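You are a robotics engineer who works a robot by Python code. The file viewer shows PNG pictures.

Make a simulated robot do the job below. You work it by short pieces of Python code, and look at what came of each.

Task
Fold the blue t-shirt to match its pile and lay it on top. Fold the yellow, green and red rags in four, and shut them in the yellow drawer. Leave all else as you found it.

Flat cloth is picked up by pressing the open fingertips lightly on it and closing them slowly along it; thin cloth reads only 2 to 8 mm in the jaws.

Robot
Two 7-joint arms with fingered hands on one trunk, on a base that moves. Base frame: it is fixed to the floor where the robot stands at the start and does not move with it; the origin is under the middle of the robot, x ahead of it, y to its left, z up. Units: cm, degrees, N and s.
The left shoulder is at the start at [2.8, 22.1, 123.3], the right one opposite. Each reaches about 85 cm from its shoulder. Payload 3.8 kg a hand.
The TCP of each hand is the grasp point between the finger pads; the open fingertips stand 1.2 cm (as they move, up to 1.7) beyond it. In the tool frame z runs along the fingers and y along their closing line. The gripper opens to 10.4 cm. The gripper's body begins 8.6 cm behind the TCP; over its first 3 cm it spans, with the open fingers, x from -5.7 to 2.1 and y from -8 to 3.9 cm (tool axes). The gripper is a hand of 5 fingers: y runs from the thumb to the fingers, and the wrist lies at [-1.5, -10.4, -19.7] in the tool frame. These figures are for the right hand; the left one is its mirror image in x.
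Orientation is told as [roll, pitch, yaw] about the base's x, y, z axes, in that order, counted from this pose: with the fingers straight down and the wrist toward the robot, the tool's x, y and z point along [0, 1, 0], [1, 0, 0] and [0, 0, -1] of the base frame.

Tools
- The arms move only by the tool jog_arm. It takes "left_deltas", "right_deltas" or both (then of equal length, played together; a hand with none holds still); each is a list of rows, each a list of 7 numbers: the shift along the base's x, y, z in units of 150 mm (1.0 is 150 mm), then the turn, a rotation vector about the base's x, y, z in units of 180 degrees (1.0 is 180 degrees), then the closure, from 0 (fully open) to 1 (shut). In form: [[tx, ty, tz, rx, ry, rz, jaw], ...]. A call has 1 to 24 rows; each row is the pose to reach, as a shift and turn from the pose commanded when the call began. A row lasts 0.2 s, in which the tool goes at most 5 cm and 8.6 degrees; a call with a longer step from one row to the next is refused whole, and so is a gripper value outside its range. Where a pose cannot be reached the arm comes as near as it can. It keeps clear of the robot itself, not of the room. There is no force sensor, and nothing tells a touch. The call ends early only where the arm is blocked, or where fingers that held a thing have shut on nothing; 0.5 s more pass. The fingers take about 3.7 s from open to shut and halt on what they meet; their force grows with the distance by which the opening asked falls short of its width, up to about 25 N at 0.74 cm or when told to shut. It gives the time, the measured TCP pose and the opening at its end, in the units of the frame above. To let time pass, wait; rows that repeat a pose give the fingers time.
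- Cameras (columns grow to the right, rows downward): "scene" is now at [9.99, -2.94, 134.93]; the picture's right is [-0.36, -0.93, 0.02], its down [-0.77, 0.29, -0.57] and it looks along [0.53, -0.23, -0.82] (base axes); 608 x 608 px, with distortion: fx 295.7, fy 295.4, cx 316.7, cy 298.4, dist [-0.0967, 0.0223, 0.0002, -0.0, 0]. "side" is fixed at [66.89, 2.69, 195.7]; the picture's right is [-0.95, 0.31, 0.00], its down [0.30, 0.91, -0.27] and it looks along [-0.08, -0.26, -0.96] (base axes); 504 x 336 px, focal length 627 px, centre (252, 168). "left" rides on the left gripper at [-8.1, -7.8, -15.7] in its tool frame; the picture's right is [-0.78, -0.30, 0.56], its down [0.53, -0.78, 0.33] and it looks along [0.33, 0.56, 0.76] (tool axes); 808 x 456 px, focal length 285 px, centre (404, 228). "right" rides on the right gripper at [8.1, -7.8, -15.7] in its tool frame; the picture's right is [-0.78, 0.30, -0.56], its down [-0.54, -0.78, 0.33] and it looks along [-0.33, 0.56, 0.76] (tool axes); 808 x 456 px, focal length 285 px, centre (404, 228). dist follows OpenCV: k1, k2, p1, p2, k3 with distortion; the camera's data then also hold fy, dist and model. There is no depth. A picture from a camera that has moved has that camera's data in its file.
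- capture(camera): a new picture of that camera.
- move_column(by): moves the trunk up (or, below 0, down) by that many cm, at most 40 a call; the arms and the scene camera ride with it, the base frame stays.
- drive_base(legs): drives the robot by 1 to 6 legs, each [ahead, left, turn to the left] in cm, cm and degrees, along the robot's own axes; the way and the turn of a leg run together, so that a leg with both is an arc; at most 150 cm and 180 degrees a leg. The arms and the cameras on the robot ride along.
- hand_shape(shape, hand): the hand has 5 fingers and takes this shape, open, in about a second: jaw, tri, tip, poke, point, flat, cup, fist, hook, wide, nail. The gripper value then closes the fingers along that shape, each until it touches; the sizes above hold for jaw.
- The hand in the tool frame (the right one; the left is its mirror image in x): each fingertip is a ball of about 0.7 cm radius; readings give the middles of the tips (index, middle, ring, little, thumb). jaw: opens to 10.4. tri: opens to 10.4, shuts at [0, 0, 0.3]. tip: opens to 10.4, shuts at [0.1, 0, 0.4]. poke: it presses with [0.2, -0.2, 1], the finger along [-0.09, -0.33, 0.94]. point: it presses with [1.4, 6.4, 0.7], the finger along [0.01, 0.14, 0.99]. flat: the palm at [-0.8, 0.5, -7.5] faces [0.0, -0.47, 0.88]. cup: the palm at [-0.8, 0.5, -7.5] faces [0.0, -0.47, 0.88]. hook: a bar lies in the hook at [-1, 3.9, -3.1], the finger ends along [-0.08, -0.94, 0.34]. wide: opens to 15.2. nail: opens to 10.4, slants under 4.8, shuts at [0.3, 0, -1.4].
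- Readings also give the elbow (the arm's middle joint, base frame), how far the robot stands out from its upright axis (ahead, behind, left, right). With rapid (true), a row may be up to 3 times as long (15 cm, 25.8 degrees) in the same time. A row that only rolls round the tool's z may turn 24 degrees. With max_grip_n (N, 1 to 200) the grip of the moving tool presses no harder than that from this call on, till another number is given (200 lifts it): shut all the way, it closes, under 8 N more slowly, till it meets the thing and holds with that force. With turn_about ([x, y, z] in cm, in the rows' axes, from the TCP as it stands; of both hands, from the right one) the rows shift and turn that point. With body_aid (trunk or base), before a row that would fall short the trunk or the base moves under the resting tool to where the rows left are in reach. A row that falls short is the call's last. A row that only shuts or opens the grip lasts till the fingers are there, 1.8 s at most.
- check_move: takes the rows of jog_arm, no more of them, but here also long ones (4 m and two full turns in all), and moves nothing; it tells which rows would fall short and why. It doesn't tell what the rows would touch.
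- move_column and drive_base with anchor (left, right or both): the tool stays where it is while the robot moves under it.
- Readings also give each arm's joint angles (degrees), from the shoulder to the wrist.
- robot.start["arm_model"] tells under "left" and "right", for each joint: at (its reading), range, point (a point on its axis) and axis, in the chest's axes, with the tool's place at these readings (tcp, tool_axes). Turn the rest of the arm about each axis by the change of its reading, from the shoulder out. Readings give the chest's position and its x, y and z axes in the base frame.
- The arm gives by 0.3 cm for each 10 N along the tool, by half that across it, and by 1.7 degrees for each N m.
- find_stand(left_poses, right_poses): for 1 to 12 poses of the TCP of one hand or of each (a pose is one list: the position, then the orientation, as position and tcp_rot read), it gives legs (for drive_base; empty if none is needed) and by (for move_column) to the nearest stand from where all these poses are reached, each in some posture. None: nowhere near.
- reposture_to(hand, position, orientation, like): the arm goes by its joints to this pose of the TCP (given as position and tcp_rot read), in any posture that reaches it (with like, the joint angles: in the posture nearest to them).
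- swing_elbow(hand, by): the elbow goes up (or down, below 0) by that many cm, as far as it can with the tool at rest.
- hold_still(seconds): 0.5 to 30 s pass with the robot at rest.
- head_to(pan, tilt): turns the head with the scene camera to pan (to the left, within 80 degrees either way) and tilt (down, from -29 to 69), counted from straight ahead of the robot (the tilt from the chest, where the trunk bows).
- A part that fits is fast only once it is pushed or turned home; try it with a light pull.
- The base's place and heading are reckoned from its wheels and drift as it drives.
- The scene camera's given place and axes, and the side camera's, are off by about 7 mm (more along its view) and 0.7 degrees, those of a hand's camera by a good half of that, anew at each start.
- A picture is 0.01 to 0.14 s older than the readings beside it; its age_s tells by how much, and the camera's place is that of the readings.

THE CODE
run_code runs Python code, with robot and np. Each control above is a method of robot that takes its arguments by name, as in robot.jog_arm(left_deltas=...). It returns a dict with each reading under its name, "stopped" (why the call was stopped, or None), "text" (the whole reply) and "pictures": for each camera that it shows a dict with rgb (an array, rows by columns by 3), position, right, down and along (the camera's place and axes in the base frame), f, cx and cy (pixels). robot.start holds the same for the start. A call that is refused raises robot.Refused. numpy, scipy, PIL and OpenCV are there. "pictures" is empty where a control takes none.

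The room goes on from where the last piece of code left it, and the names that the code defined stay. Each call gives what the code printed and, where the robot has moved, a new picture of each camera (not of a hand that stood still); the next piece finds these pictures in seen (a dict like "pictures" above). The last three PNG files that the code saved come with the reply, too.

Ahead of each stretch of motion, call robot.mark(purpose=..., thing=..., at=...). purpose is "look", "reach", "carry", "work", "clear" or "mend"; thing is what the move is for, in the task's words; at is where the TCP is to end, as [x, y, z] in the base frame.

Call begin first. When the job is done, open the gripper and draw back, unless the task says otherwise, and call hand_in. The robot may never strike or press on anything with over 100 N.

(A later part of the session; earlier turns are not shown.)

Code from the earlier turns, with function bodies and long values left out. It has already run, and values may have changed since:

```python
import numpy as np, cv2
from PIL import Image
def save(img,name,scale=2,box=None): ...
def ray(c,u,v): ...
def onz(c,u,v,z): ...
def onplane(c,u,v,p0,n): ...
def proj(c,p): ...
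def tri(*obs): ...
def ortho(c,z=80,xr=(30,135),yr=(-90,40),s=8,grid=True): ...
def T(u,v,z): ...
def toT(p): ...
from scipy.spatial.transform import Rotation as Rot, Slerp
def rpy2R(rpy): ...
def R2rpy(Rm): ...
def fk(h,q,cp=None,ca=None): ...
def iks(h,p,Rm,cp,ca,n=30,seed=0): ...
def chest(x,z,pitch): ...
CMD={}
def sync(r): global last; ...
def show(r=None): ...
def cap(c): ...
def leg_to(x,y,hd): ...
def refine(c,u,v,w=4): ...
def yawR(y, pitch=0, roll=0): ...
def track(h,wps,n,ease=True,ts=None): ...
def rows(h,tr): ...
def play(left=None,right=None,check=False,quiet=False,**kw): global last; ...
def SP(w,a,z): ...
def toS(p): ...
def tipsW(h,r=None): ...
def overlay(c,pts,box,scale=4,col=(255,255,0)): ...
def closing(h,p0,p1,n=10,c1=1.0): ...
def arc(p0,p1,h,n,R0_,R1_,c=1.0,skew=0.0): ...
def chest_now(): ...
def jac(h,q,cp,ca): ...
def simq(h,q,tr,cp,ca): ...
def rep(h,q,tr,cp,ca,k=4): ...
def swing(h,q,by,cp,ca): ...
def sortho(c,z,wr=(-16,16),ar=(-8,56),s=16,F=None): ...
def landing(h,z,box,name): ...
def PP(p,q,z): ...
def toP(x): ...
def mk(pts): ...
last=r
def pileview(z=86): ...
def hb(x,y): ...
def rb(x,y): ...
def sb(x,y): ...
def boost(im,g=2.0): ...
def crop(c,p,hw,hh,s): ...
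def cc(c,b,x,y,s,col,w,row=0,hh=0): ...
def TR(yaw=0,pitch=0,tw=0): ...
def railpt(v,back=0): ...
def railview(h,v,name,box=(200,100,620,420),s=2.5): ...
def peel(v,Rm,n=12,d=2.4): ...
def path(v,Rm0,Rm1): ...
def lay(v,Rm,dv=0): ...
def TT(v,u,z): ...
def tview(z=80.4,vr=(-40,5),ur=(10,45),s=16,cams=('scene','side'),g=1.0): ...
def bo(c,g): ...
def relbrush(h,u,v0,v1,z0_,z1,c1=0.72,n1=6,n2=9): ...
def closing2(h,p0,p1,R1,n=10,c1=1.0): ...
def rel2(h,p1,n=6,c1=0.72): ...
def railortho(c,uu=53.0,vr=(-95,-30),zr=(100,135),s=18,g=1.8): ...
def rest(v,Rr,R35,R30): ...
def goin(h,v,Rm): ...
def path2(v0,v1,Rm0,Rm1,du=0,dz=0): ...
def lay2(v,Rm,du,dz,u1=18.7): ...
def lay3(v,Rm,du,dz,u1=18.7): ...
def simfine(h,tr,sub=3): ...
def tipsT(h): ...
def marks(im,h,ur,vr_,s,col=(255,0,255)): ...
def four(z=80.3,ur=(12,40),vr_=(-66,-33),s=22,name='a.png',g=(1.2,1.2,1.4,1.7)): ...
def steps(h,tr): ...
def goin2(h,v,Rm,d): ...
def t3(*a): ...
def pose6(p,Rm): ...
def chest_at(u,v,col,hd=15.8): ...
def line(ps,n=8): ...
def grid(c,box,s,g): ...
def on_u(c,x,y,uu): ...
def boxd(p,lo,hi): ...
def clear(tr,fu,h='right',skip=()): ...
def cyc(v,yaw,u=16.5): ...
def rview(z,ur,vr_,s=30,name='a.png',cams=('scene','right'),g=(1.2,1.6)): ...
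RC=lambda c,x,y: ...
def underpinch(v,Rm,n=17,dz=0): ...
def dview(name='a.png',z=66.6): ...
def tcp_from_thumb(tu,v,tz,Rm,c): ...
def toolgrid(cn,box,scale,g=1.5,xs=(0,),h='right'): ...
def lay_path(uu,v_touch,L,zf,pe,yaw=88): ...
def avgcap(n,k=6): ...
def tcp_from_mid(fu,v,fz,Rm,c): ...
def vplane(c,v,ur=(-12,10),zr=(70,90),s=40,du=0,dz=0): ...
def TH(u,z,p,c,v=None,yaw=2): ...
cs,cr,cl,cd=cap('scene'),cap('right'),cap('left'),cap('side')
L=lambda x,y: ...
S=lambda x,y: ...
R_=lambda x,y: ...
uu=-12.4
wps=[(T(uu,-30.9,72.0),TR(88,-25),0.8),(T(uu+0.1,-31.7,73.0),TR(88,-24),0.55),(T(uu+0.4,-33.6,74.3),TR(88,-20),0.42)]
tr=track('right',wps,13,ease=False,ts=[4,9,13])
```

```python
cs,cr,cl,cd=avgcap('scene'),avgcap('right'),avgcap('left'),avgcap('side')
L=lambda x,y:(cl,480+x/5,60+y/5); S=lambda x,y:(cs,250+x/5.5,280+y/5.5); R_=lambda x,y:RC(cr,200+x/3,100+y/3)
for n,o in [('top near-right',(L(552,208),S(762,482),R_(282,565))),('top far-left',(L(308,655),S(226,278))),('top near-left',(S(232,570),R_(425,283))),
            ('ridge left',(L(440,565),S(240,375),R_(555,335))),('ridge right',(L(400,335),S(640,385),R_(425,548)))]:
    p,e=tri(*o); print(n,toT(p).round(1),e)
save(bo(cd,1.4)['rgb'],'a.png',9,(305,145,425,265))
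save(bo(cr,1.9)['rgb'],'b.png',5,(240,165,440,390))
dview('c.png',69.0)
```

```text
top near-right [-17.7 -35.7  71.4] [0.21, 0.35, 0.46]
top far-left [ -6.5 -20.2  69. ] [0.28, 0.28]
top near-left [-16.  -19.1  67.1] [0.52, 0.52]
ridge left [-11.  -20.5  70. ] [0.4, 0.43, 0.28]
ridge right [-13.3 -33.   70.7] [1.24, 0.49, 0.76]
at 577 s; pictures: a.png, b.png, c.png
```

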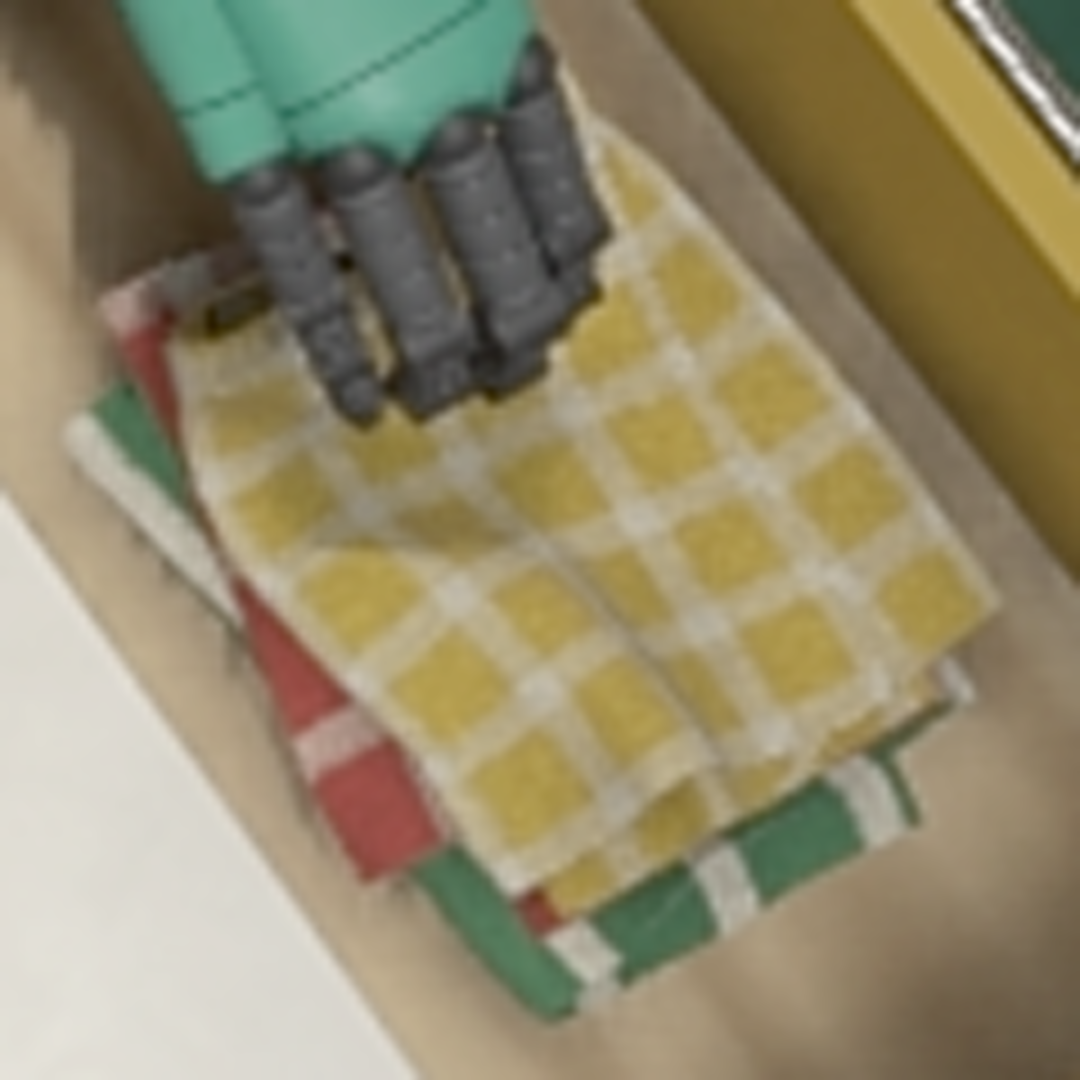

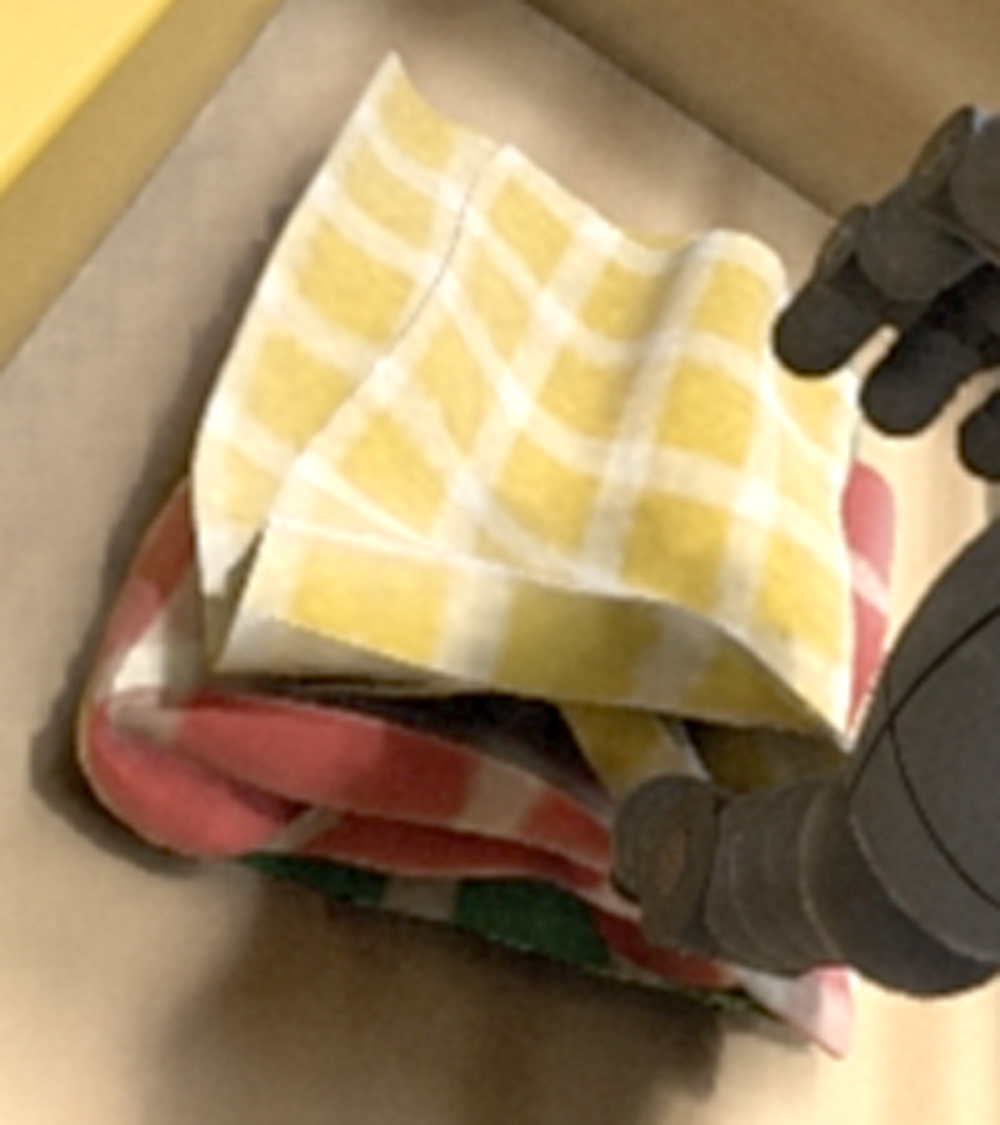

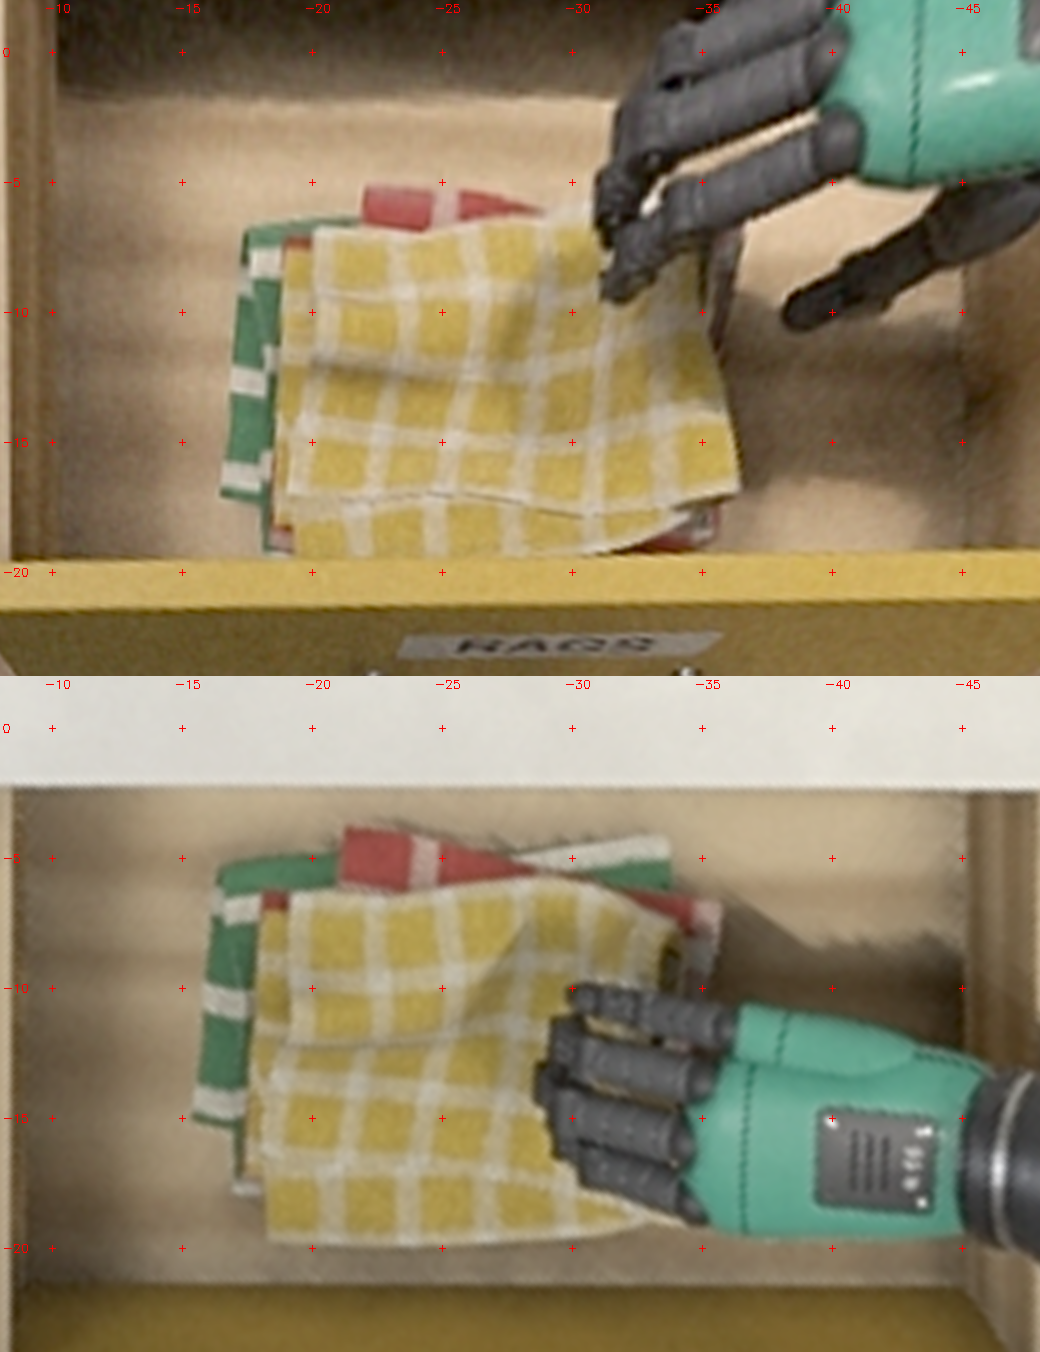

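```python
cp,ca=chest_now(); q0=np.array(last['right_joint angles'])
wA=[(T(-13.0,-33.8,79.5),TR(87,-28),0.55),(T(-21,-34.5,83),TR(80,-40),0.75),(T(-29.3,-35.3,81.3),TR(70,-50),0.9),(T(-29.8,-36.5,75),TR(50,-54),1.0),(T(-26.8,-37.5,71),TR(32,-55),1.0)]
wB=[(T(-14,-37.8,70.7),TR(18,-56),1.0),(T(-1.0,-38,70.5),TR(10,-58),1.0)]
trA=track('right',wA,22); print(steps('right',trA)); print([c for c in clear(trA,-21.9)])
q1=rep('right',q0,trA,cp,ca,3)
sv=[x for x in CMD['right']]; CMD['right']=list(wA[-1]); trB=track('right',wB,20); CMD['right']=sv
rep('right',q1,trB,cp,ca,4)
play(right=trA,check=True)
play(right=trA+trB,check=True)
```

```text
(np.float64(3.06), np.float64(4.34))
[(np.float64(4.0), 'rw', 9), (np.float64(4.7), 'rw', 9), (np.float64(5.5), 'rw', 9), (np.float64(6.1), 'rw', 9), (np.float64(6.6), 'rw', 9), (np.float64(4.9), 'front', 3), (np.float64(3.6), 'front', 3), (np.float64(3.0), 'front', 3), (np.float64(3.0), 'front', 3), (np.float64(4.6), 'front', 3), (np.float64(5.7), 'front', 3), (np.float64(5.2), 'front', 1), (np.float64(4.1), 'front', 1), (np.float64(3.0), 'front', 1), (np.float64(2.3), 'front', 2), (np.float64(1.9), 'front', 2), (np.float64(1.7), 'front', 2), (np.float64(1.4), 'front', 2), (np.float64(0.9), 'front', 2), (np.float64(0.4), 'front', 2), (np.float64(-0.0), 'front', 2), (np.float64(-0.4), 'front', 2)]
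   right 0 [74, 75, -81, 107, 139, -50, -87] elbT [-39. -66. 101.] wrT [-11. -51.  90.] res 0.0
   right 3 [72, 80, -78, 111, 150, -51, -93] elbT [-41. -67. 102.] wrT [-13. -53.  92.] res 0.0
   right 6 [114, 97, -125, 124, 161, -49, -103] elbT [-49. -68. 104.] wrT [-21. -55.  92.] res 0.0
   right 9 [109, 121, -132, 135, 161, -52, -116] elbT [-61. -65. 103.] wrT [-33. -56.  88.] res 0.0
   right 12 [111, 132, -145, 133, 162, -52, -128] elbT [-66. -61. 101.] wrT [-39. -56.  83.] res 0.0
   right 15 [108, 141, -145, 134, 162, -50, -130] elbT [-69. -58. 102.] wrT [-43. -56.  83.] res 4.3
   right 18 [108, 145, -145, 135, 162, -44, -131] elbT [-71. -57. 102.] wrT [-44. -56.  83.] res 7.4
   right 21 [109, 145, -145, 136, 162, -38, -131] elbT [-70. -57. 101.] wrT [-43. -56.  83.] res 9.7
   right 0 [110, 145, -145, 136, 162, -37, -132] elbT [-70. -57. 101.] wrT [-43. -56.  83.] res 9.7
   right 4 [114, 145, -145, 137, 162, -30, -130] elbT [-70. -57.  99.] wrT [-41. -55.  84.] res 11.1
   right 8 [120, 145, -145, 138, 162, -20, -123] elbT [-69. -57.  97.] wrT [-38. -55.  85.] res 13.1
   right 12 [130, 145, -145, 138, 143, -15, -98] elbT [-68. -57.  94.] wrT [-35. -55.  87.] res 16.0
   right 16 [89, 58, -139, 109, 115, 78, -36] elbT [-32. -62.  99.] wrT [-25. -44.  72.] res 0.0
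   right 19 [89, 55, -137, 106, 118, 77, -35] elbT [-31. -61.  99.] wrT [-23. -43.  72.] res 0.0
right hand would fall short: row 14, 15, 16, 17, 18, 19, 20, 21, 22 (row 14: joint 3, 5 at its end (1 is at the shoulder); short by 0.7 cm and 2.0 degrees; another posture of the arm reaches the last pose; with body_aid the robot looks for a place from which the rows are in reach)
right fingertips at the last pose, as now bent (base frame): [[26.2, -29.8, 73.9], [27.4, -30.9, 73.9], [28.5, -32.3, 74.2], [29.0, -33.9, 75.0], [23.7, -33.5, 67.8]]
right hand would fall short: row 9, 10, 11, 12, 13, 14, 15, 16, 17, 18, 19, 20, 21, 22, 23, 24 (row 9: joint 3, 5 at its end (1 is at the shoulder); short by 2.1 cm and 6.0 degrees; another posture of the arm reaches the last pose; with body_aid the robot looks for a place from which the rows are in reach)
right fingertips at the last pose, as now bent (base frame): [[51.7, -23.9, 73.5], [52.5, -25.5, 73.5], [53.0, -27.1, 73.8], [52.8, -28.9, 74.6], [48.3, -26.3, 67.2]]
at 577 s; pictures: scene, side
```

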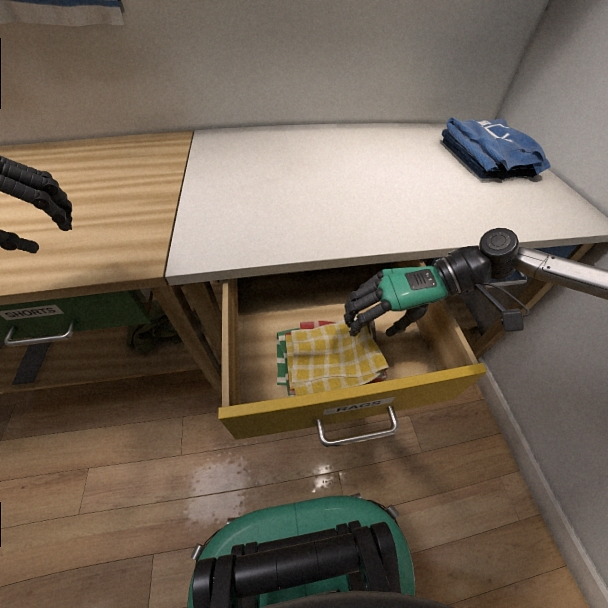

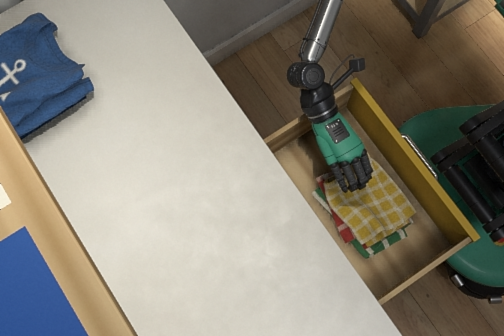

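```python
print(robot.start['chest position'],robot.start['chest axes'],robot.start.get('trunk travel left (down, up)'),robot.start.get('stands out'))
cp0,ca0=chest_now()
def chest_at(by):
    s=by/16.6; b=np.array([-8.8,-19.22,0]); Rz=Rot.from_euler('z',15.6,degrees=True)
    p1=b+Rz.apply(np.array(robot.start['chest position'],float)); R1=Rz.as_matrix()@np.array(robot.start['chest axes'],float).T
    Rm=Slerp([0,1],Rot.from_matrix(np.array([ca0.T,R1])))(min(s,1)).as_matrix()
    return cp0*(1-s)+p1*s,Rm.T
for by in (10,15):
    cp,ca=chest_at(by); print('by',by,toT(cp).round(1))
    p,Rm,c=CMD['right']; p1=p+np.array([0,0,by])
    q=simq('right',q0,[(p1,Rm,c)]*3,cp,ca)[-1][0]; print(q.round())
    sv=[x for x in CMD['right']]; CMD['right']=[p1,Rm,c]
    wA=[(T(-20,-32,84.5),TR(62,-8),0.65),(T(-27.5,-30,81),TR(35,-8),0.9),(T(-26.3,-29,74.5),TR(20,-16),1.0)]
    trA=track('right',wA,16); print(steps('right',trA)); print([c for c in clear(trA,-21.9)][-9:])
    q1=rep('right',q,trA,cp,ca,3)
    CMD['right']=list(wA[-1])
    wB=[(T(-13,-28.5,73.8),TR(12,-42),1.0),(T(-0.5,-28.3,73.2),TR(6,-66),1.0)]
    trB=track('right',wB,20); rep('right',q1,trB,cp,ca,4); CMD['right']=sv
```

```text
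[-1.19, -0.01, 123.49] [[0.9981, 0.0, -0.0612], [0.0, 1.0, 0.0001], [0.0612, -0.0001, 0.9981]] [-30.6, 15.0] [58.0, 32.0, 39.0, 58.0]
by 10 [-54.9 -16.1 116.8]
[ 70.  68. -84.  98. 138. -52. -88.]
(np.float64(2.24), np.float64(5.65))
[(np.float64(5.6), 'front', 3), (np.float64(5.5), 'front', 0), (np.float64(4.8), 'front', 0), (np.float64(4.0), 'front', 1), (np.float64(3.0), 'front', 1), (np.float64(1.6), 'front', 1), (np.float64(0.1), 'front', 1), (np.float64(-0.8), 'front', 1), (np.float64(-0.8), 'front', 1)]
   right 0 [70, 70, -85, 102, 136, -48, -85] elbT [-40. -65. 111.] wrT [-12. -50. 100.] res 0.0
   right 3 [73, 78, -90, 118, 121, -35, -63] elbT [-43. -66. 113.] wrT [-18. -48. 101.] res 0.0
   right 6 [75, 85, -96, 135, 77, -27, -13] elbT [-46. -67. 114.] wrT [-26. -44. 103.] res 0.0
   right 9 [47, 85, -82, 141, 27, -26, 38] elbT [-47. -67. 112.] wrT [-32. -42.  98.] res 3.6
   right 12 [-27, 60, -21, 141, -1, -36, 40] elbT [-58. -63. 102.] wrT [-37. -38.  93.] res 3.1
   right 15 [-38, 35, -17, 138, -14, -34, 30] elbT [-67. -54.  97.] wrT [-40. -36.  91.] res 0.0
   right 0 [-38, 34, -17, 137, -15, -32, 30] elbT [-67. -54.  97.] wrT [-40. -36.  90.] res 0.0
   right 4 [-34, 26, -16, 130, -21, -23, 32] elbT [-66. -50.  94.] wrT [-38. -35.  87.] res 0.0
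   right 8 [-27, 13, -13, 118, -29, -7, 32] elbT [-65. -44.  91.] wrT [-35. -35.  83.] res 0.0
   right 12 [-18, -3, -5, 102, -33, 12, 27] elbT [-61. -36.  89.] wrT [-30. -34.  78.] res 0.0
   right 16 [-6, -12, 3, 84, -32, 29, 18] elbT [-55. -32.  88.] wrT [-25. -33.  74.] res 0.0
   right 19 [2, -15, 8, 73, -29, 38, 14] elbT [-51. -31.  88.] wrT [-22. -32.  72.] res 0.0
by 15 [-56.5 -16.  121.9]
[ 68.  65. -86.  94. 139. -53. -89.]
(np.float64(2.22), np.float64(5.65))
[(np.float64(5.0), 'front', 3), (np.float64(5.0), 'front', 0), (np.float64(4.5), 'front', 0), (np.float64(4.0), 'front', 1), (np.float64(3.0), 'front', 1), (np.float64(1.6), 'front', 1), (np.float64(0.1), 'front', 1), (np.float64(-0.8), 'front', 1), (np.float64(-0.8), 'front', 1)]
   right 0 [68, 67, -87, 98, 138, -49, -86] elbT [-40. -64. 115.] wrT [-12. -50. 104.] res 0.0
   right 3 [69, 74, -93, 111, 124, -33, -69] elbT [-43. -65. 117.] wrT [-18. -48. 103.] res 0.0
   right 6 [72, 78, -104, 126, 74, -20, -14] elbT [-45. -66. 118.] wrT [-26. -44. 102.] res 0.0
   right 9 [50, 81, -96, 138, 6, -29, 54] elbT [-47. -66. 116.] wrT [-35. -40. 100.] res 0.0
   right 12 [37, 74, -95, 136, -23, -43, 82] elbT [-47. -65. 112.] wrT [-39. -38.  96.] res 0.0
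   right 15 [30, 64, -94, 126, -38, -51, 97] elbT [-46. -63. 108.] wrT [-40. -36.  91.] res 0.0
   right 0 [30, 64, -94, 125, -40, -51, 98] elbT [-46. -63. 107.] wrT [-40. -36.  90.] res 0.0
   right 4 [29, 59, -91, 118, -50, -53, 107] elbT [-46. -62. 106.] wrT [-38. -35.  87.] res 0.0
   right 8 [29, 51, -89, 105, -63, -55, 119] elbT [-44. -59. 103.] wrT [-35. -35.  83.] res 0.0
   right 12 [30, 41, -87, 87, -76, -61, 132] elbT [-42. -55. 100.] wrT [-30. -34.  78.] res 0.0
   right 16 [33, 29, -87, 66, -85, -67, 144] elbT [-40. -50.  98.] wrT [-25. -33.  74.] res 0.0
   right 19 [35, 21, -87, 51, -88, -70, 152] elbT [-38. -46.  97.] wrT [-22. -32.  72.] res 0.0
at 577 s; pictures: none, as the robot has not moved
```

```python
robot.mark(purpose='clear',thing='yellow rag',at=(CMD['right'][0]+np.array([0,0,15])).tolist())
r=robot.move_column(by=15); last=r; sync(r); show(r)
print(toT(CMD['right'][0]).round(1),CMD['right'][2],toT(CMD['left'][0]).round(1))
dview('a.png',69.0)
save(bo(avgcap('right'),1.4)['rgb'],'b.png',2.0,(100,100,600,456))
save(bo(avgcap('left'),1.2)['rgb'],'c.png',1.5)
```

```text
stopped: None t 579.1 base [-8.8, -19.22, 15.6] out [60.0, 37.0, 54.0, 52.0] chest [-9.72, -19.69, 122.43] pitch 4.0 trunk [-29.6, 16.0]
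  left p [35.84, 21.48, 107.62] T [ -1.8  11.  107.6] rot [-0.2, -21.7, -55.9] w 4.12 q [70, 63, -56, 78, -51, 71, 114] elbT [-38.  31. 117.]
  right p [38.21, -24.25, 89.28] T [-12.  -33.7  89.3] rot [0.1, -19.8, 103.9] w 5.96 q [32, 54, -38, 93, 114, -68, -77] elbT [-42. -61. 107.]
[-12.  -33.7  89.3] 0.42 [ -1.8  11.  107.6]
at 579 s; pictures: scene, right, left, side, a.png, b.png, c.png
```

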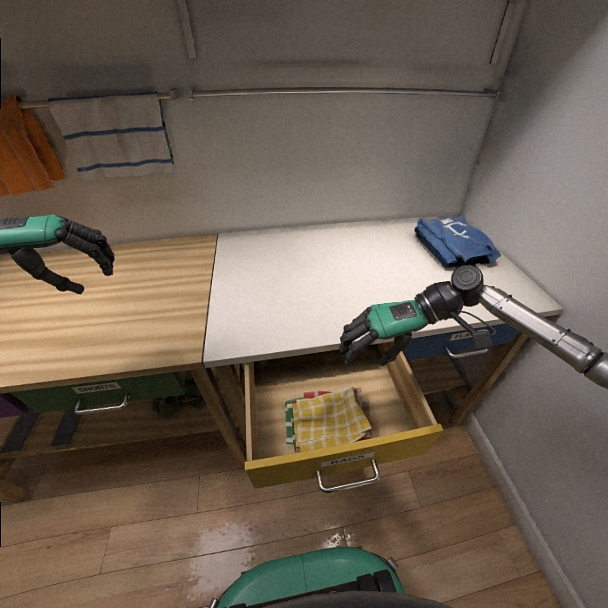

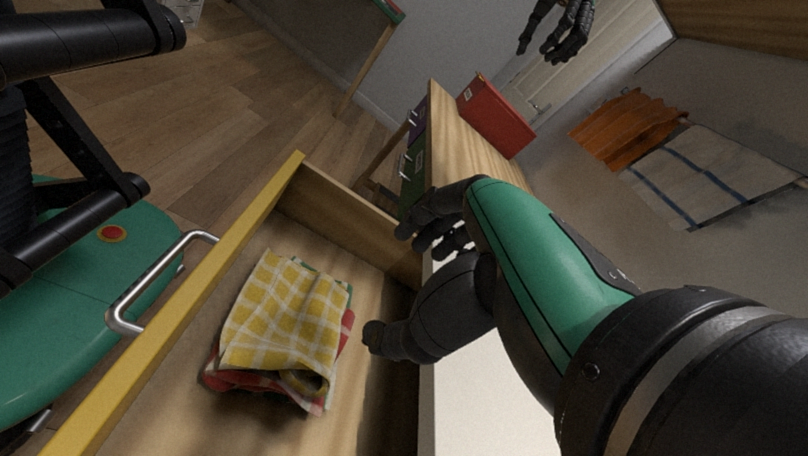

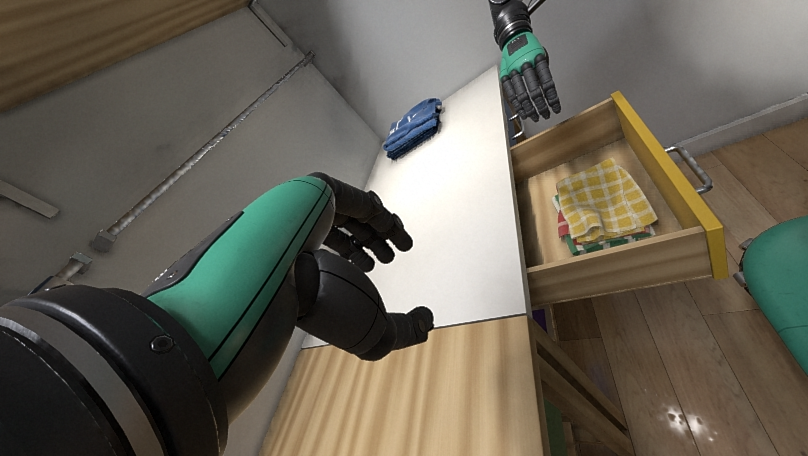

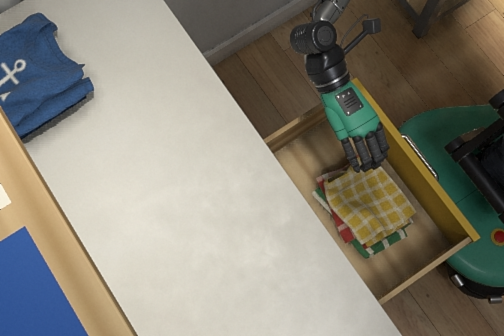

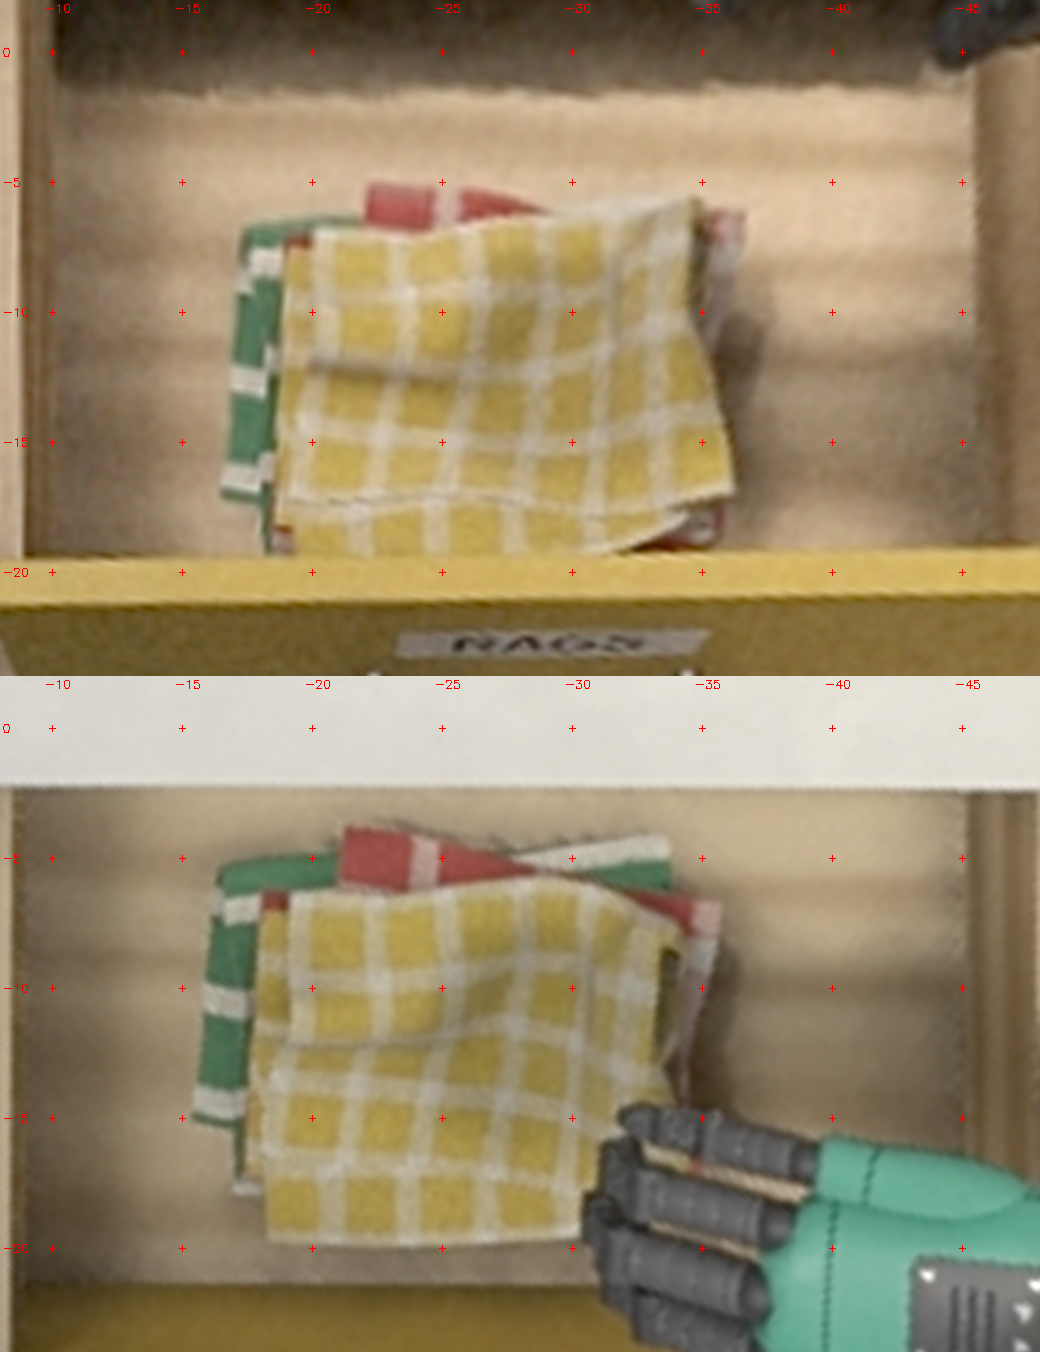

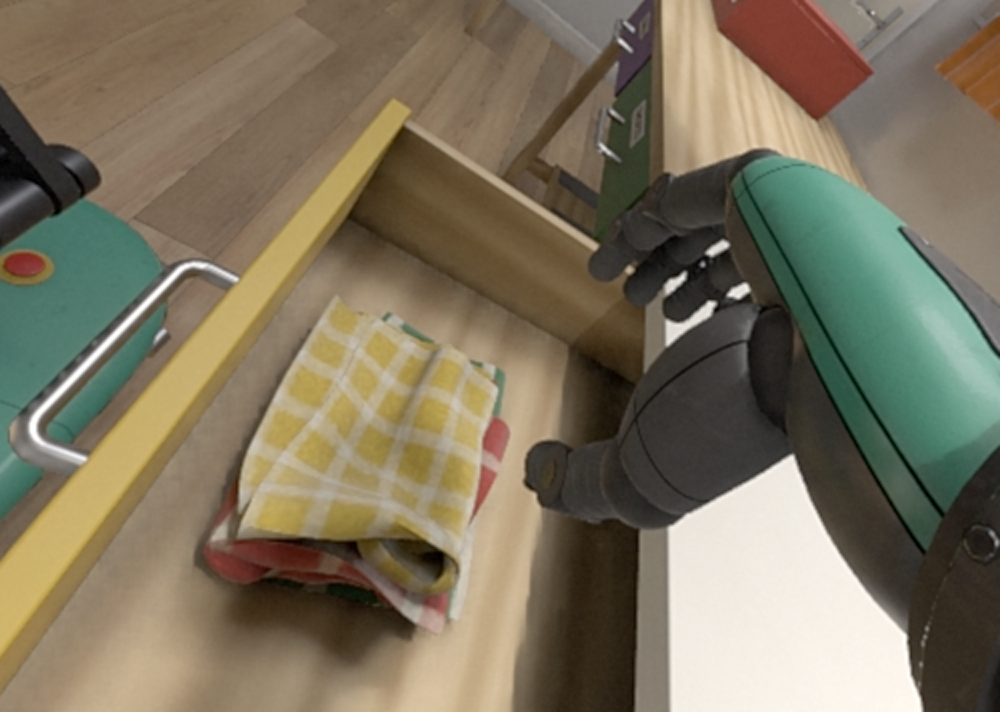

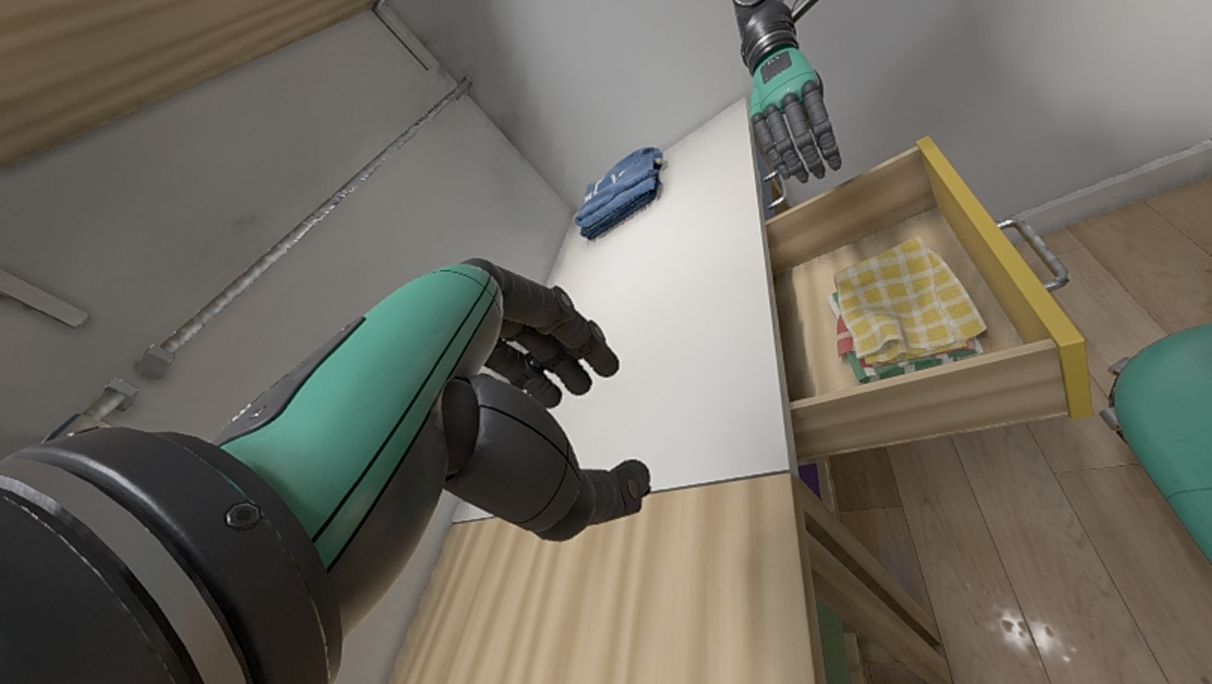

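```python
cp,ca=chest_now(); q0=np.array(last['right_joint angles'])
def plan(wA,wB,nA=17,nB=20):
    sv=[x for x in CMD['right']]
    trA=track('right',wA,nA); print(steps('right',trA)); print([c for c in clear(trA,-21.9)][-9:])
    q1=rep('right',q0,trA,cp,ca,3)
    CMD['right']=list(wA[-1]); trB=track('right',wB,nB); rep('right',q1,trB,cp,ca,4); CMD['right']=sv
    play(right=trA,check=True); play(right=trA+trB,check=True)
    return trA,trB
wA=[(T(-20,-32,86),TR(60,-6),0.65),(T(-28.0,-29.8,81.5),TR(33,-8),0.9),(T(-27.6,-28.8,74.2),TR(16,-20),1.0)]
wB=[(T(-14,-28.2,73.6),TR(10,-44),1.0),(T(-0.8,-28.0,73.2),TR(6,-66),1.0)]
trA,trB=plan(wA,wB)
```

```text
(np.float64(2.49), np.float64(5.81))
[(np.float64(6.3), 'front', 3), (np.float64(5.6), 'front', 0), (np.float64(4.9), 'front', 1), (np.float64(3.8), 'front', 1), (np.float64(2.6), 'front', 1), (np.float64(1.2), 'front', 1), (np.float64(0.1), 'front', 1), (np.float64(-0.2), 'front', 2), (np.float64(-0.2), 'front', 2)]
   right 0 [31, 56, -38, 96, 112, -64, -74] elbT [-43. -62. 107.] wrT [-12. -50. 104.] res 0.0
   right 3 [24, 65, -39, 110, 103, -49, -58] elbT [-46. -64. 110.] wrT [-18. -48. 105.] res 0.0
   right 6 [20, 73, -44, 126, 74, -37, -21] elbT [-48. -66. 112.] wrT [-25. -44. 105.] res 0.0
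   right 9 [-3, 75, -39, 139, 22, -33, 31] elbT [-52. -66. 113.] wrT [-35. -40. 102.] res 0.0
   right 12 [-21, 63, -34, 137, -12, -38, 53] elbT [-57. -63. 108.] wrT [-40. -38.  97.] res 0.0
   right 15 [-31, 45, -31, 127, -39, -32, 63] elbT [-64. -58. 103.] wrT [-43. -35.  91.] res 0.0
   right 16 [-33, 40, -30, 124, -45, -30, 67] elbT [-65. -56. 102.] wrT [-43. -35.  89.] res 0.0
   right 0 [-33, 38, -29, 122, -47, -29, 68] elbT [-65. -55. 102.] wrT [-43. -35.  89.] res 0.0
   right 4 [-31, 28, -24, 115, -63, -19, 76] elbT [-66. -51.  99.] wrT [-40. -34.  86.] res 0.0
   right 8 [-22, 21, -24, 102, -104, -18, 116] elbT [-63. -47.  96.] wrT [-36. -34.  82.] res 0.0
   right 12 [-5, 23, -36, 84, -117, -34, 137] elbT [-55. -48.  95.] wrT [-31. -33.  78.] res 0.0
   right 16 [9, 17, -43, 63, -126, -48, 151] elbT [-48. -45.  94.] wrT [-26. -32.  74.] res 0.0
   right 19 [17, 12, -46, 47, -130, -56, 159] elbT [-44. -42.  94.] wrT [-23. -32.  72.] res 0.0
every row is in reach
right fingertips at the last pose, as now bent (base frame): [[24.6, -21.4, 75.2], [25.5, -22.9, 75.2], [26.3, -24.3, 75.6], [26.9, -25.7, 76.8], [18.9, -25.7, 72.7]]
every row is in reach
right fingertips at the last pose, as now bent (base frame): [[48.9, -14.5, 76.5], [49.5, -16.1, 76.5], [49.9, -17.8, 76.8], [49.5, -19.6, 77.4], [46.2, -16.2, 69.7]]
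at 579 s; pictures: scene, side
```

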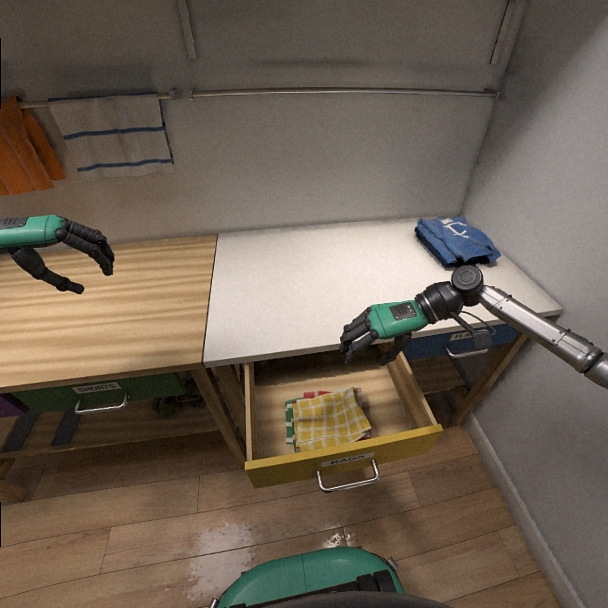

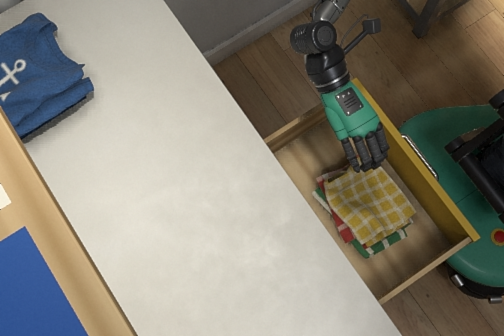

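```python
wA=[(T(-20.5,-32,86),TR(60,-6),0.62),(T(-29.8,-29.8,80.5),TR(33,-6),0.88),(T(-32.2,-28.2,73),TR(18,-12),1.0),(T(-32.0,-27.6,67.5),TR(12,-17),1.0)]
wB=[(T(-18,-27.3,67.3),TR(6,-26),1.0),(T(-6.5,-27.2,67.2),TR(3,-32),1.0)]
trA,trB=plan(wA,wB,20,20)
```

```text
(np.float64(2.37), np.float64(5.24))
[(np.float64(4.5), 'front', 1), (np.float64(3.7), 'front', 1), (np.float64(3.3), 'front', 1), (np.float64(3.3), 'front', 2), (np.float64(3.6), 'front', 5), (np.float64(2.9), 'bar', 1), (np.float64(1.2), 'bar', 1), (np.float64(0.3), 'bar', 1), (np.float64(0.2), 'bar', 2)]
   right 0 [31, 56, -38, 96, 113, -65, -74] elbT [-43. -62. 107.] wrT [-12. -50. 104.] res 0.0
   right 3 [25, 64, -39, 109, 106, -52, -61] elbT [-46. -64. 109.] wrT [-17. -48. 105.] res 0.0
   right 6 [21, 72, -43, 123, 84, -38, -32] elbT [-48. -65. 112.] wrT [-23. -45. 105.] res 0.0
   right 9 [7, 76, -43, 135, 41, -32, 13] elbT [-50. -66. 113.] wrT [-31. -42. 103.] res 0.0
   right 12 [-15, 69, -38, 140, 0, -40, 46] elbT [-55. -65. 110.] wrT [-39. -38.  99.] res 0.0
   right 15 [-30, 51, -37, 131, -32, -39, 61] elbT [-62. -60. 104.] wrT [-45. -35.  92.] res 0.0
   right 18 [-34, 36, -35, 116, -56, -32, 75] elbT [-66. -54. 101.] wrT [-47. -33.  85.] res 0.0
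   right 19 [-34, 32, -34, 112, -63, -30, 80] elbT [-67. -52. 100.] wrT [-47. -32.  83.] res 0.0
   right 0 [-33, 31, -34, 111, -63, -30, 80] elbT [-67. -52. 100.] wrT [-47. -32.  83.] res 0.0
   right 4 [-28, 28, -33, 107, -62, -29, 80] elbT [-65. -51.  98.] wrT [-43. -32.  82.] res 0.0
   right 8 [-20, 23, -32, 100, -64, -27, 82] elbT [-62. -48.  96.] wrT [-38. -31.  81.] res 0.0
   right 12 [-11, 18, -31, 92, -68, -25, 86] elbT [-58. -46.  94.] wrT [-33. -30.  80.] res 0.0
   right 16 [-3, 14, -30, 82, -73, -23, 91] elbT [-54. -44.  93.] wrT [-28. -30.  79.] res 0.0
   right 19 [1, 12, -30, 77, -78, -23, 96] elbT [-52. -43.  93.] wrT [-26. -30.  78.] res 0.0
right hand would fall short: row 20 (row 20: the arm would meet the robot's body; short by 1.7 cm and 2.0 degrees; the last pose is in reach with the trunk moved by -5.0 cm; with body_aid the robot looks for a place from which the rows are in reach)
right fingertips at the last pose, as now bent (base frame): [[20.2, -21.6, 68.3], [21.0, -23.1, 68.3], [21.8, -24.7, 68.7], [22.3, -26.1, 69.9], [14.1, -25.5, 66.2]]
right hand would fall short: row 12, 13, 14, 15, 16 (row 12: the arm would meet the robot's body; short by 1.8 cm and 2.0 degrees; another posture of the arm reaches the last pose; with body_aid the robot looks for a place from which the rows are in reach)
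right fingertips at the last pose, as now bent (base frame): [[44.7, -14.9, 68.9], [45.2, -16.5, 68.9], [45.6, -18.2, 69.3], [45.7, -19.7, 70.4], [38.8, -17.5, 65.0]]
at 579 s; pictures: scene, side
```

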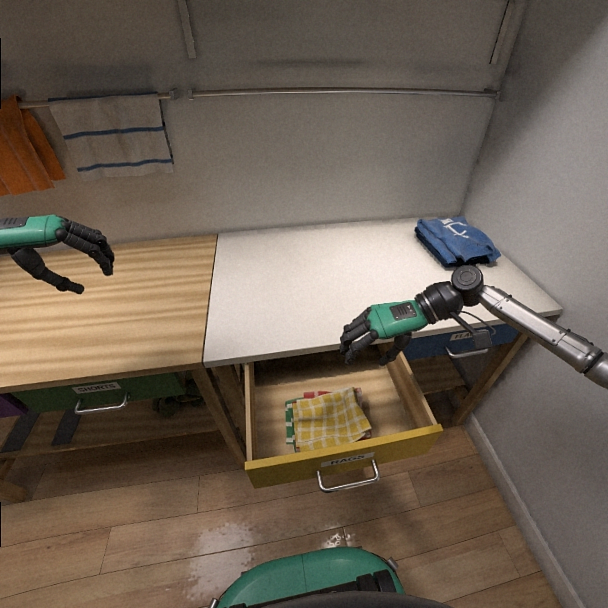

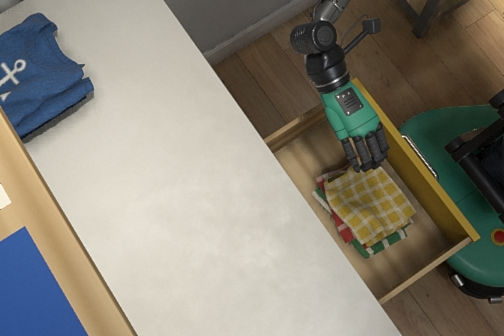

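```python
wA=[(T(-20.5,-32.3,86),TR(62,-6),0.62),(T(-30.0,-30.5,80.5),TR(38,-5),0.88),(T(-32.8,-29.5,73),TR(27,-9),1.0),(T(-32.7,-29.2,67.5),TR(24,-13),1.0)]
wB=[(T(-25,-28.3,67.3),TR(12,-21),1.0),(T(-16,-27.6,67.3),TR(5,-27),1.0),(T(-6.5,-27.3,67.2),TR(2,-32),1.0)]
trA,trB=plan(wA,wB,20,20)
```

```text
(np.float64(2.61), np.float64(4.79))
[(np.float64(4.6), 'front', 1), (np.float64(3.8), 'front', 1), (np.float64(3.4), 'front', 1), (np.float64(3.3), 'front', 2), (np.float64(3.3), 'front', 5), (np.float64(2.5), 'bar', 1), (np.float64(1.0), 'bar', 1), (np.float64(0.4), 'bar', 2), (np.float64(0.1), 'bar', 2)]
   right 0 [31, 56, -38, 96, 113, -65, -75] elbT [-43. -61. 107.] wrT [-12. -50. 104.] res 0.0
   right 3 [26, 63, -39, 107, 106, -53, -62] elbT [-45. -64. 109.] wrT [-16. -48. 105.] res 0.0
   right 6 [21, 72, -43, 121, 89, -40, -38] elbT [-48. -65. 112.] wrT [-23. -45. 105.] res 0.0
   right 9 [10, 78, -44, 134, 51, -31, 4] elbT [-50. -66. 114.] wrT [-30. -42. 103.] res 0.0
   right 12 [-12, 74, -40, 140, 7, -36, 42] elbT [-53. -66. 112.] wrT [-38. -39. 100.] res 0.0
   right 15 [-27, 58, -38, 131, -23, -35, 56] elbT [-60. -62. 106.] wrT [-44. -37.  92.] res 0.0
   right 18 [-31, 45, -35, 118, -39, -26, 63] elbT [-64. -58. 103.] wrT [-45. -37.  86.] res 0.0
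   right 19 [-32, 42, -33, 115, -44, -23, 65] elbT [-64. -57. 102.] wrT [-45. -37.  84.] res 0.0
   right 0 [-32, 40, -33, 114, -45, -23, 65] elbT [-65. -56. 102.] wrT [-45. -36.  84.] res 0.0
   right 4 [-30, 31, -29, 109, -52, -22, 69] elbT [-65. -52.  99.] wrT [-43. -34.  83.] res 0.0
   right 8 [-24, 20, -26, 102, -60, -21, 73] elbT [-64. -47.  96.] wrT [-39. -32.  81.] res 0.0
   right 12 [-16, 11, -23, 92, -69, -19, 78] elbT [-60. -43.  94.] wrT [-33. -31.  80.] res 0.0
   right 16 [-7, 6, -21, 83, -78, -17, 86] elbT [-56. -40.  93.] wrT [-28. -30.  79.] res 0.0
   right 19 [-3, 5, -21, 77, -84, -17, 93] elbT [-54. -40.  93.] wrT [-26. -29.  78.] res 0.0
every row is in reach
right fingertips at the last pose, as now bent (base frame): [[19.5, -22.8, 68.0], [20.6, -24.1, 68.0], [21.7, -25.4, 68.5], [22.6, -26.6, 69.7], [14.2, -27.9, 66.4]]
right hand would fall short: row 14, 19 (row 14: the arm would meet the robot's body; short by 1.9 cm and 4.0 degrees; another posture of the arm reaches the last pose; with body_aid the robot looks for a place from which the rows are in reach)
right fingertips at the last pose, as now bent (base frame): [[44.7, -15.0, 68.9], [45.2, -16.7, 68.9], [45.6, -18.3, 69.3], [45.6, -19.9, 70.4], [38.8, -17.6, 65.0]]
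at 579 s; pictures: scene, side
```

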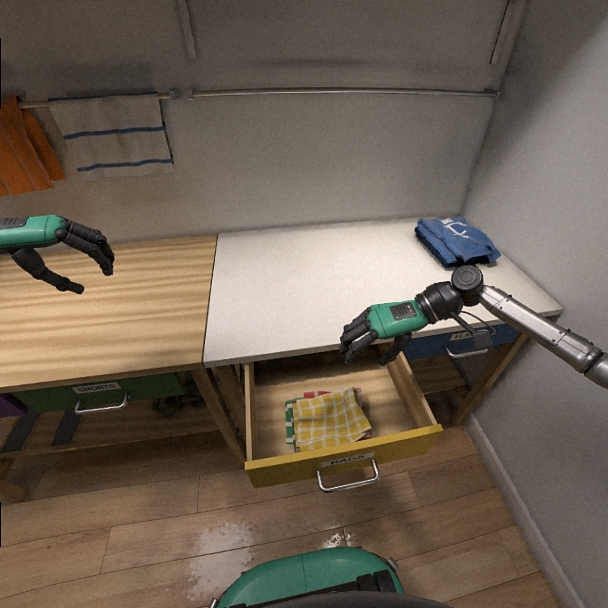

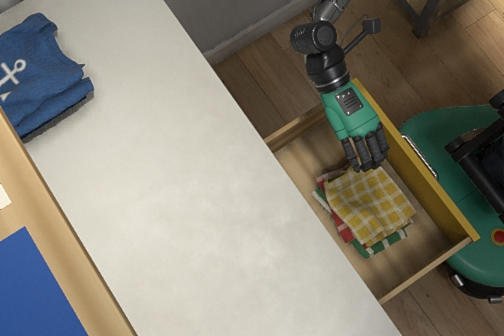

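```python
for wB in ([(T(-25,-29.1,67.3),TR(21,-18),1.0),(T(-16,-28.8,67.3),TR(17,-25),1.0),(T(-6.5,-28.4,67.2),TR(12,-32),1.0)],
           [(T(-25,-29.2,67.3),TR(22,-15),1.0),(T(-16,-29,67.3),TR(18,-18),1.0),(T(-6.5,-28.5,67.2),TR(14,-22),1.0)]):
    sv=[x for x in CMD['right']]; CMD['right']=list(wA[-1]); trB=track('right',wB,20); CMD['right']=sv
    play(right=trA+trB,check=True)
```

```text
every row is in reach
right fingertips at the last pose, as now bent (base frame): [[44.7, -15.6, 68.9], [45.5, -17.1, 68.9], [46.2, -18.7, 69.3], [46.5, -20.2, 70.4], [39.3, -19.1, 65.0]]
every row is in reach
right fingertips at the last pose, as now bent (base frame): [[44.9, -15.5, 68.3], [45.7, -17.0, 68.3], [46.5, -18.5, 68.7], [47.0, -19.9, 69.9], [39.1, -19.5, 65.6]]
at 579 s; pictures: scene, side
```

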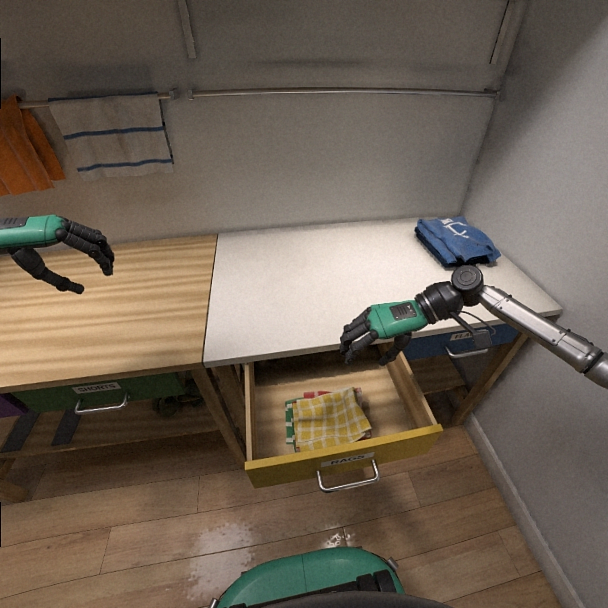

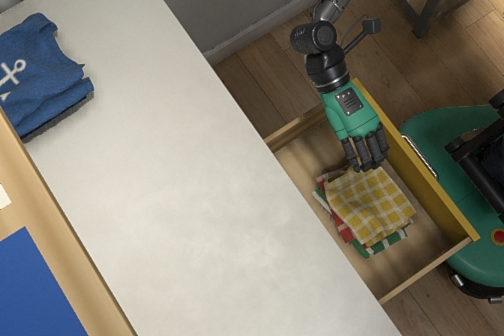

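```python
robot.mark(purpose='reach',thing='yellow drawer',at=wA[-1][0].tolist())
r=play(right=trA,max_grip_n=200)
print(tipsT('right'))
Image.fromarray(vplane(bo(avgcap('left'),1.3),-29,ur=(-42,-18),zr=(60,84),s=36)).save('a.png')
save(bo(cap('right'),1.3)['rgb'],'b.png',2.0,(150,60,650,456))
save(bo(cap('side'),1.3)['rgb'],'c.png',5,(320,60,504,260))
```

```text
stopped: None t 583.6 base [-8.8, -19.22, 15.6] out [60.0, 37.0, 54.0, 48.0] chest [-9.83, -19.7, 122.52] pitch 3.9 trunk [-29.6, 16.0]
  left p [35.76, 21.46, 107.79] T [ -1.9  11.  107.8] rot [-0.1, -21.8, -56.0] w 4.12 q [70, 63, -56, 78, -51, 71, 114] elbT [-38.  31. 117.]
  right p [17.0, -25.61, 67.58] T [-32.8 -29.2  67.6] rot [-0.2, -13.0, 40.0] w 0.0 q [-33, 42, -33, 115, -43, -22, 64] elbT [-65. -56. 102.]
  err right [-0.09 -0.01  0.08] tips [[0.71, 0.48, 0.46], [-1.08, 0.37, 0.39], [-2.81, 0.38, 0.03], [-4.19, 0.66, -1.16], [-0.13, -0.3, 0.19]]
[[-32.55, -28.31, 67.24], [-31.93, -29.99, 67.29], [-31.29, -31.6, 67.65], [-30.72, -32.85, 68.87], [-32.96, -29.41, 67.33]]
at 584 s; pictures: scene, right, side, a.png, b.png, c.png
```

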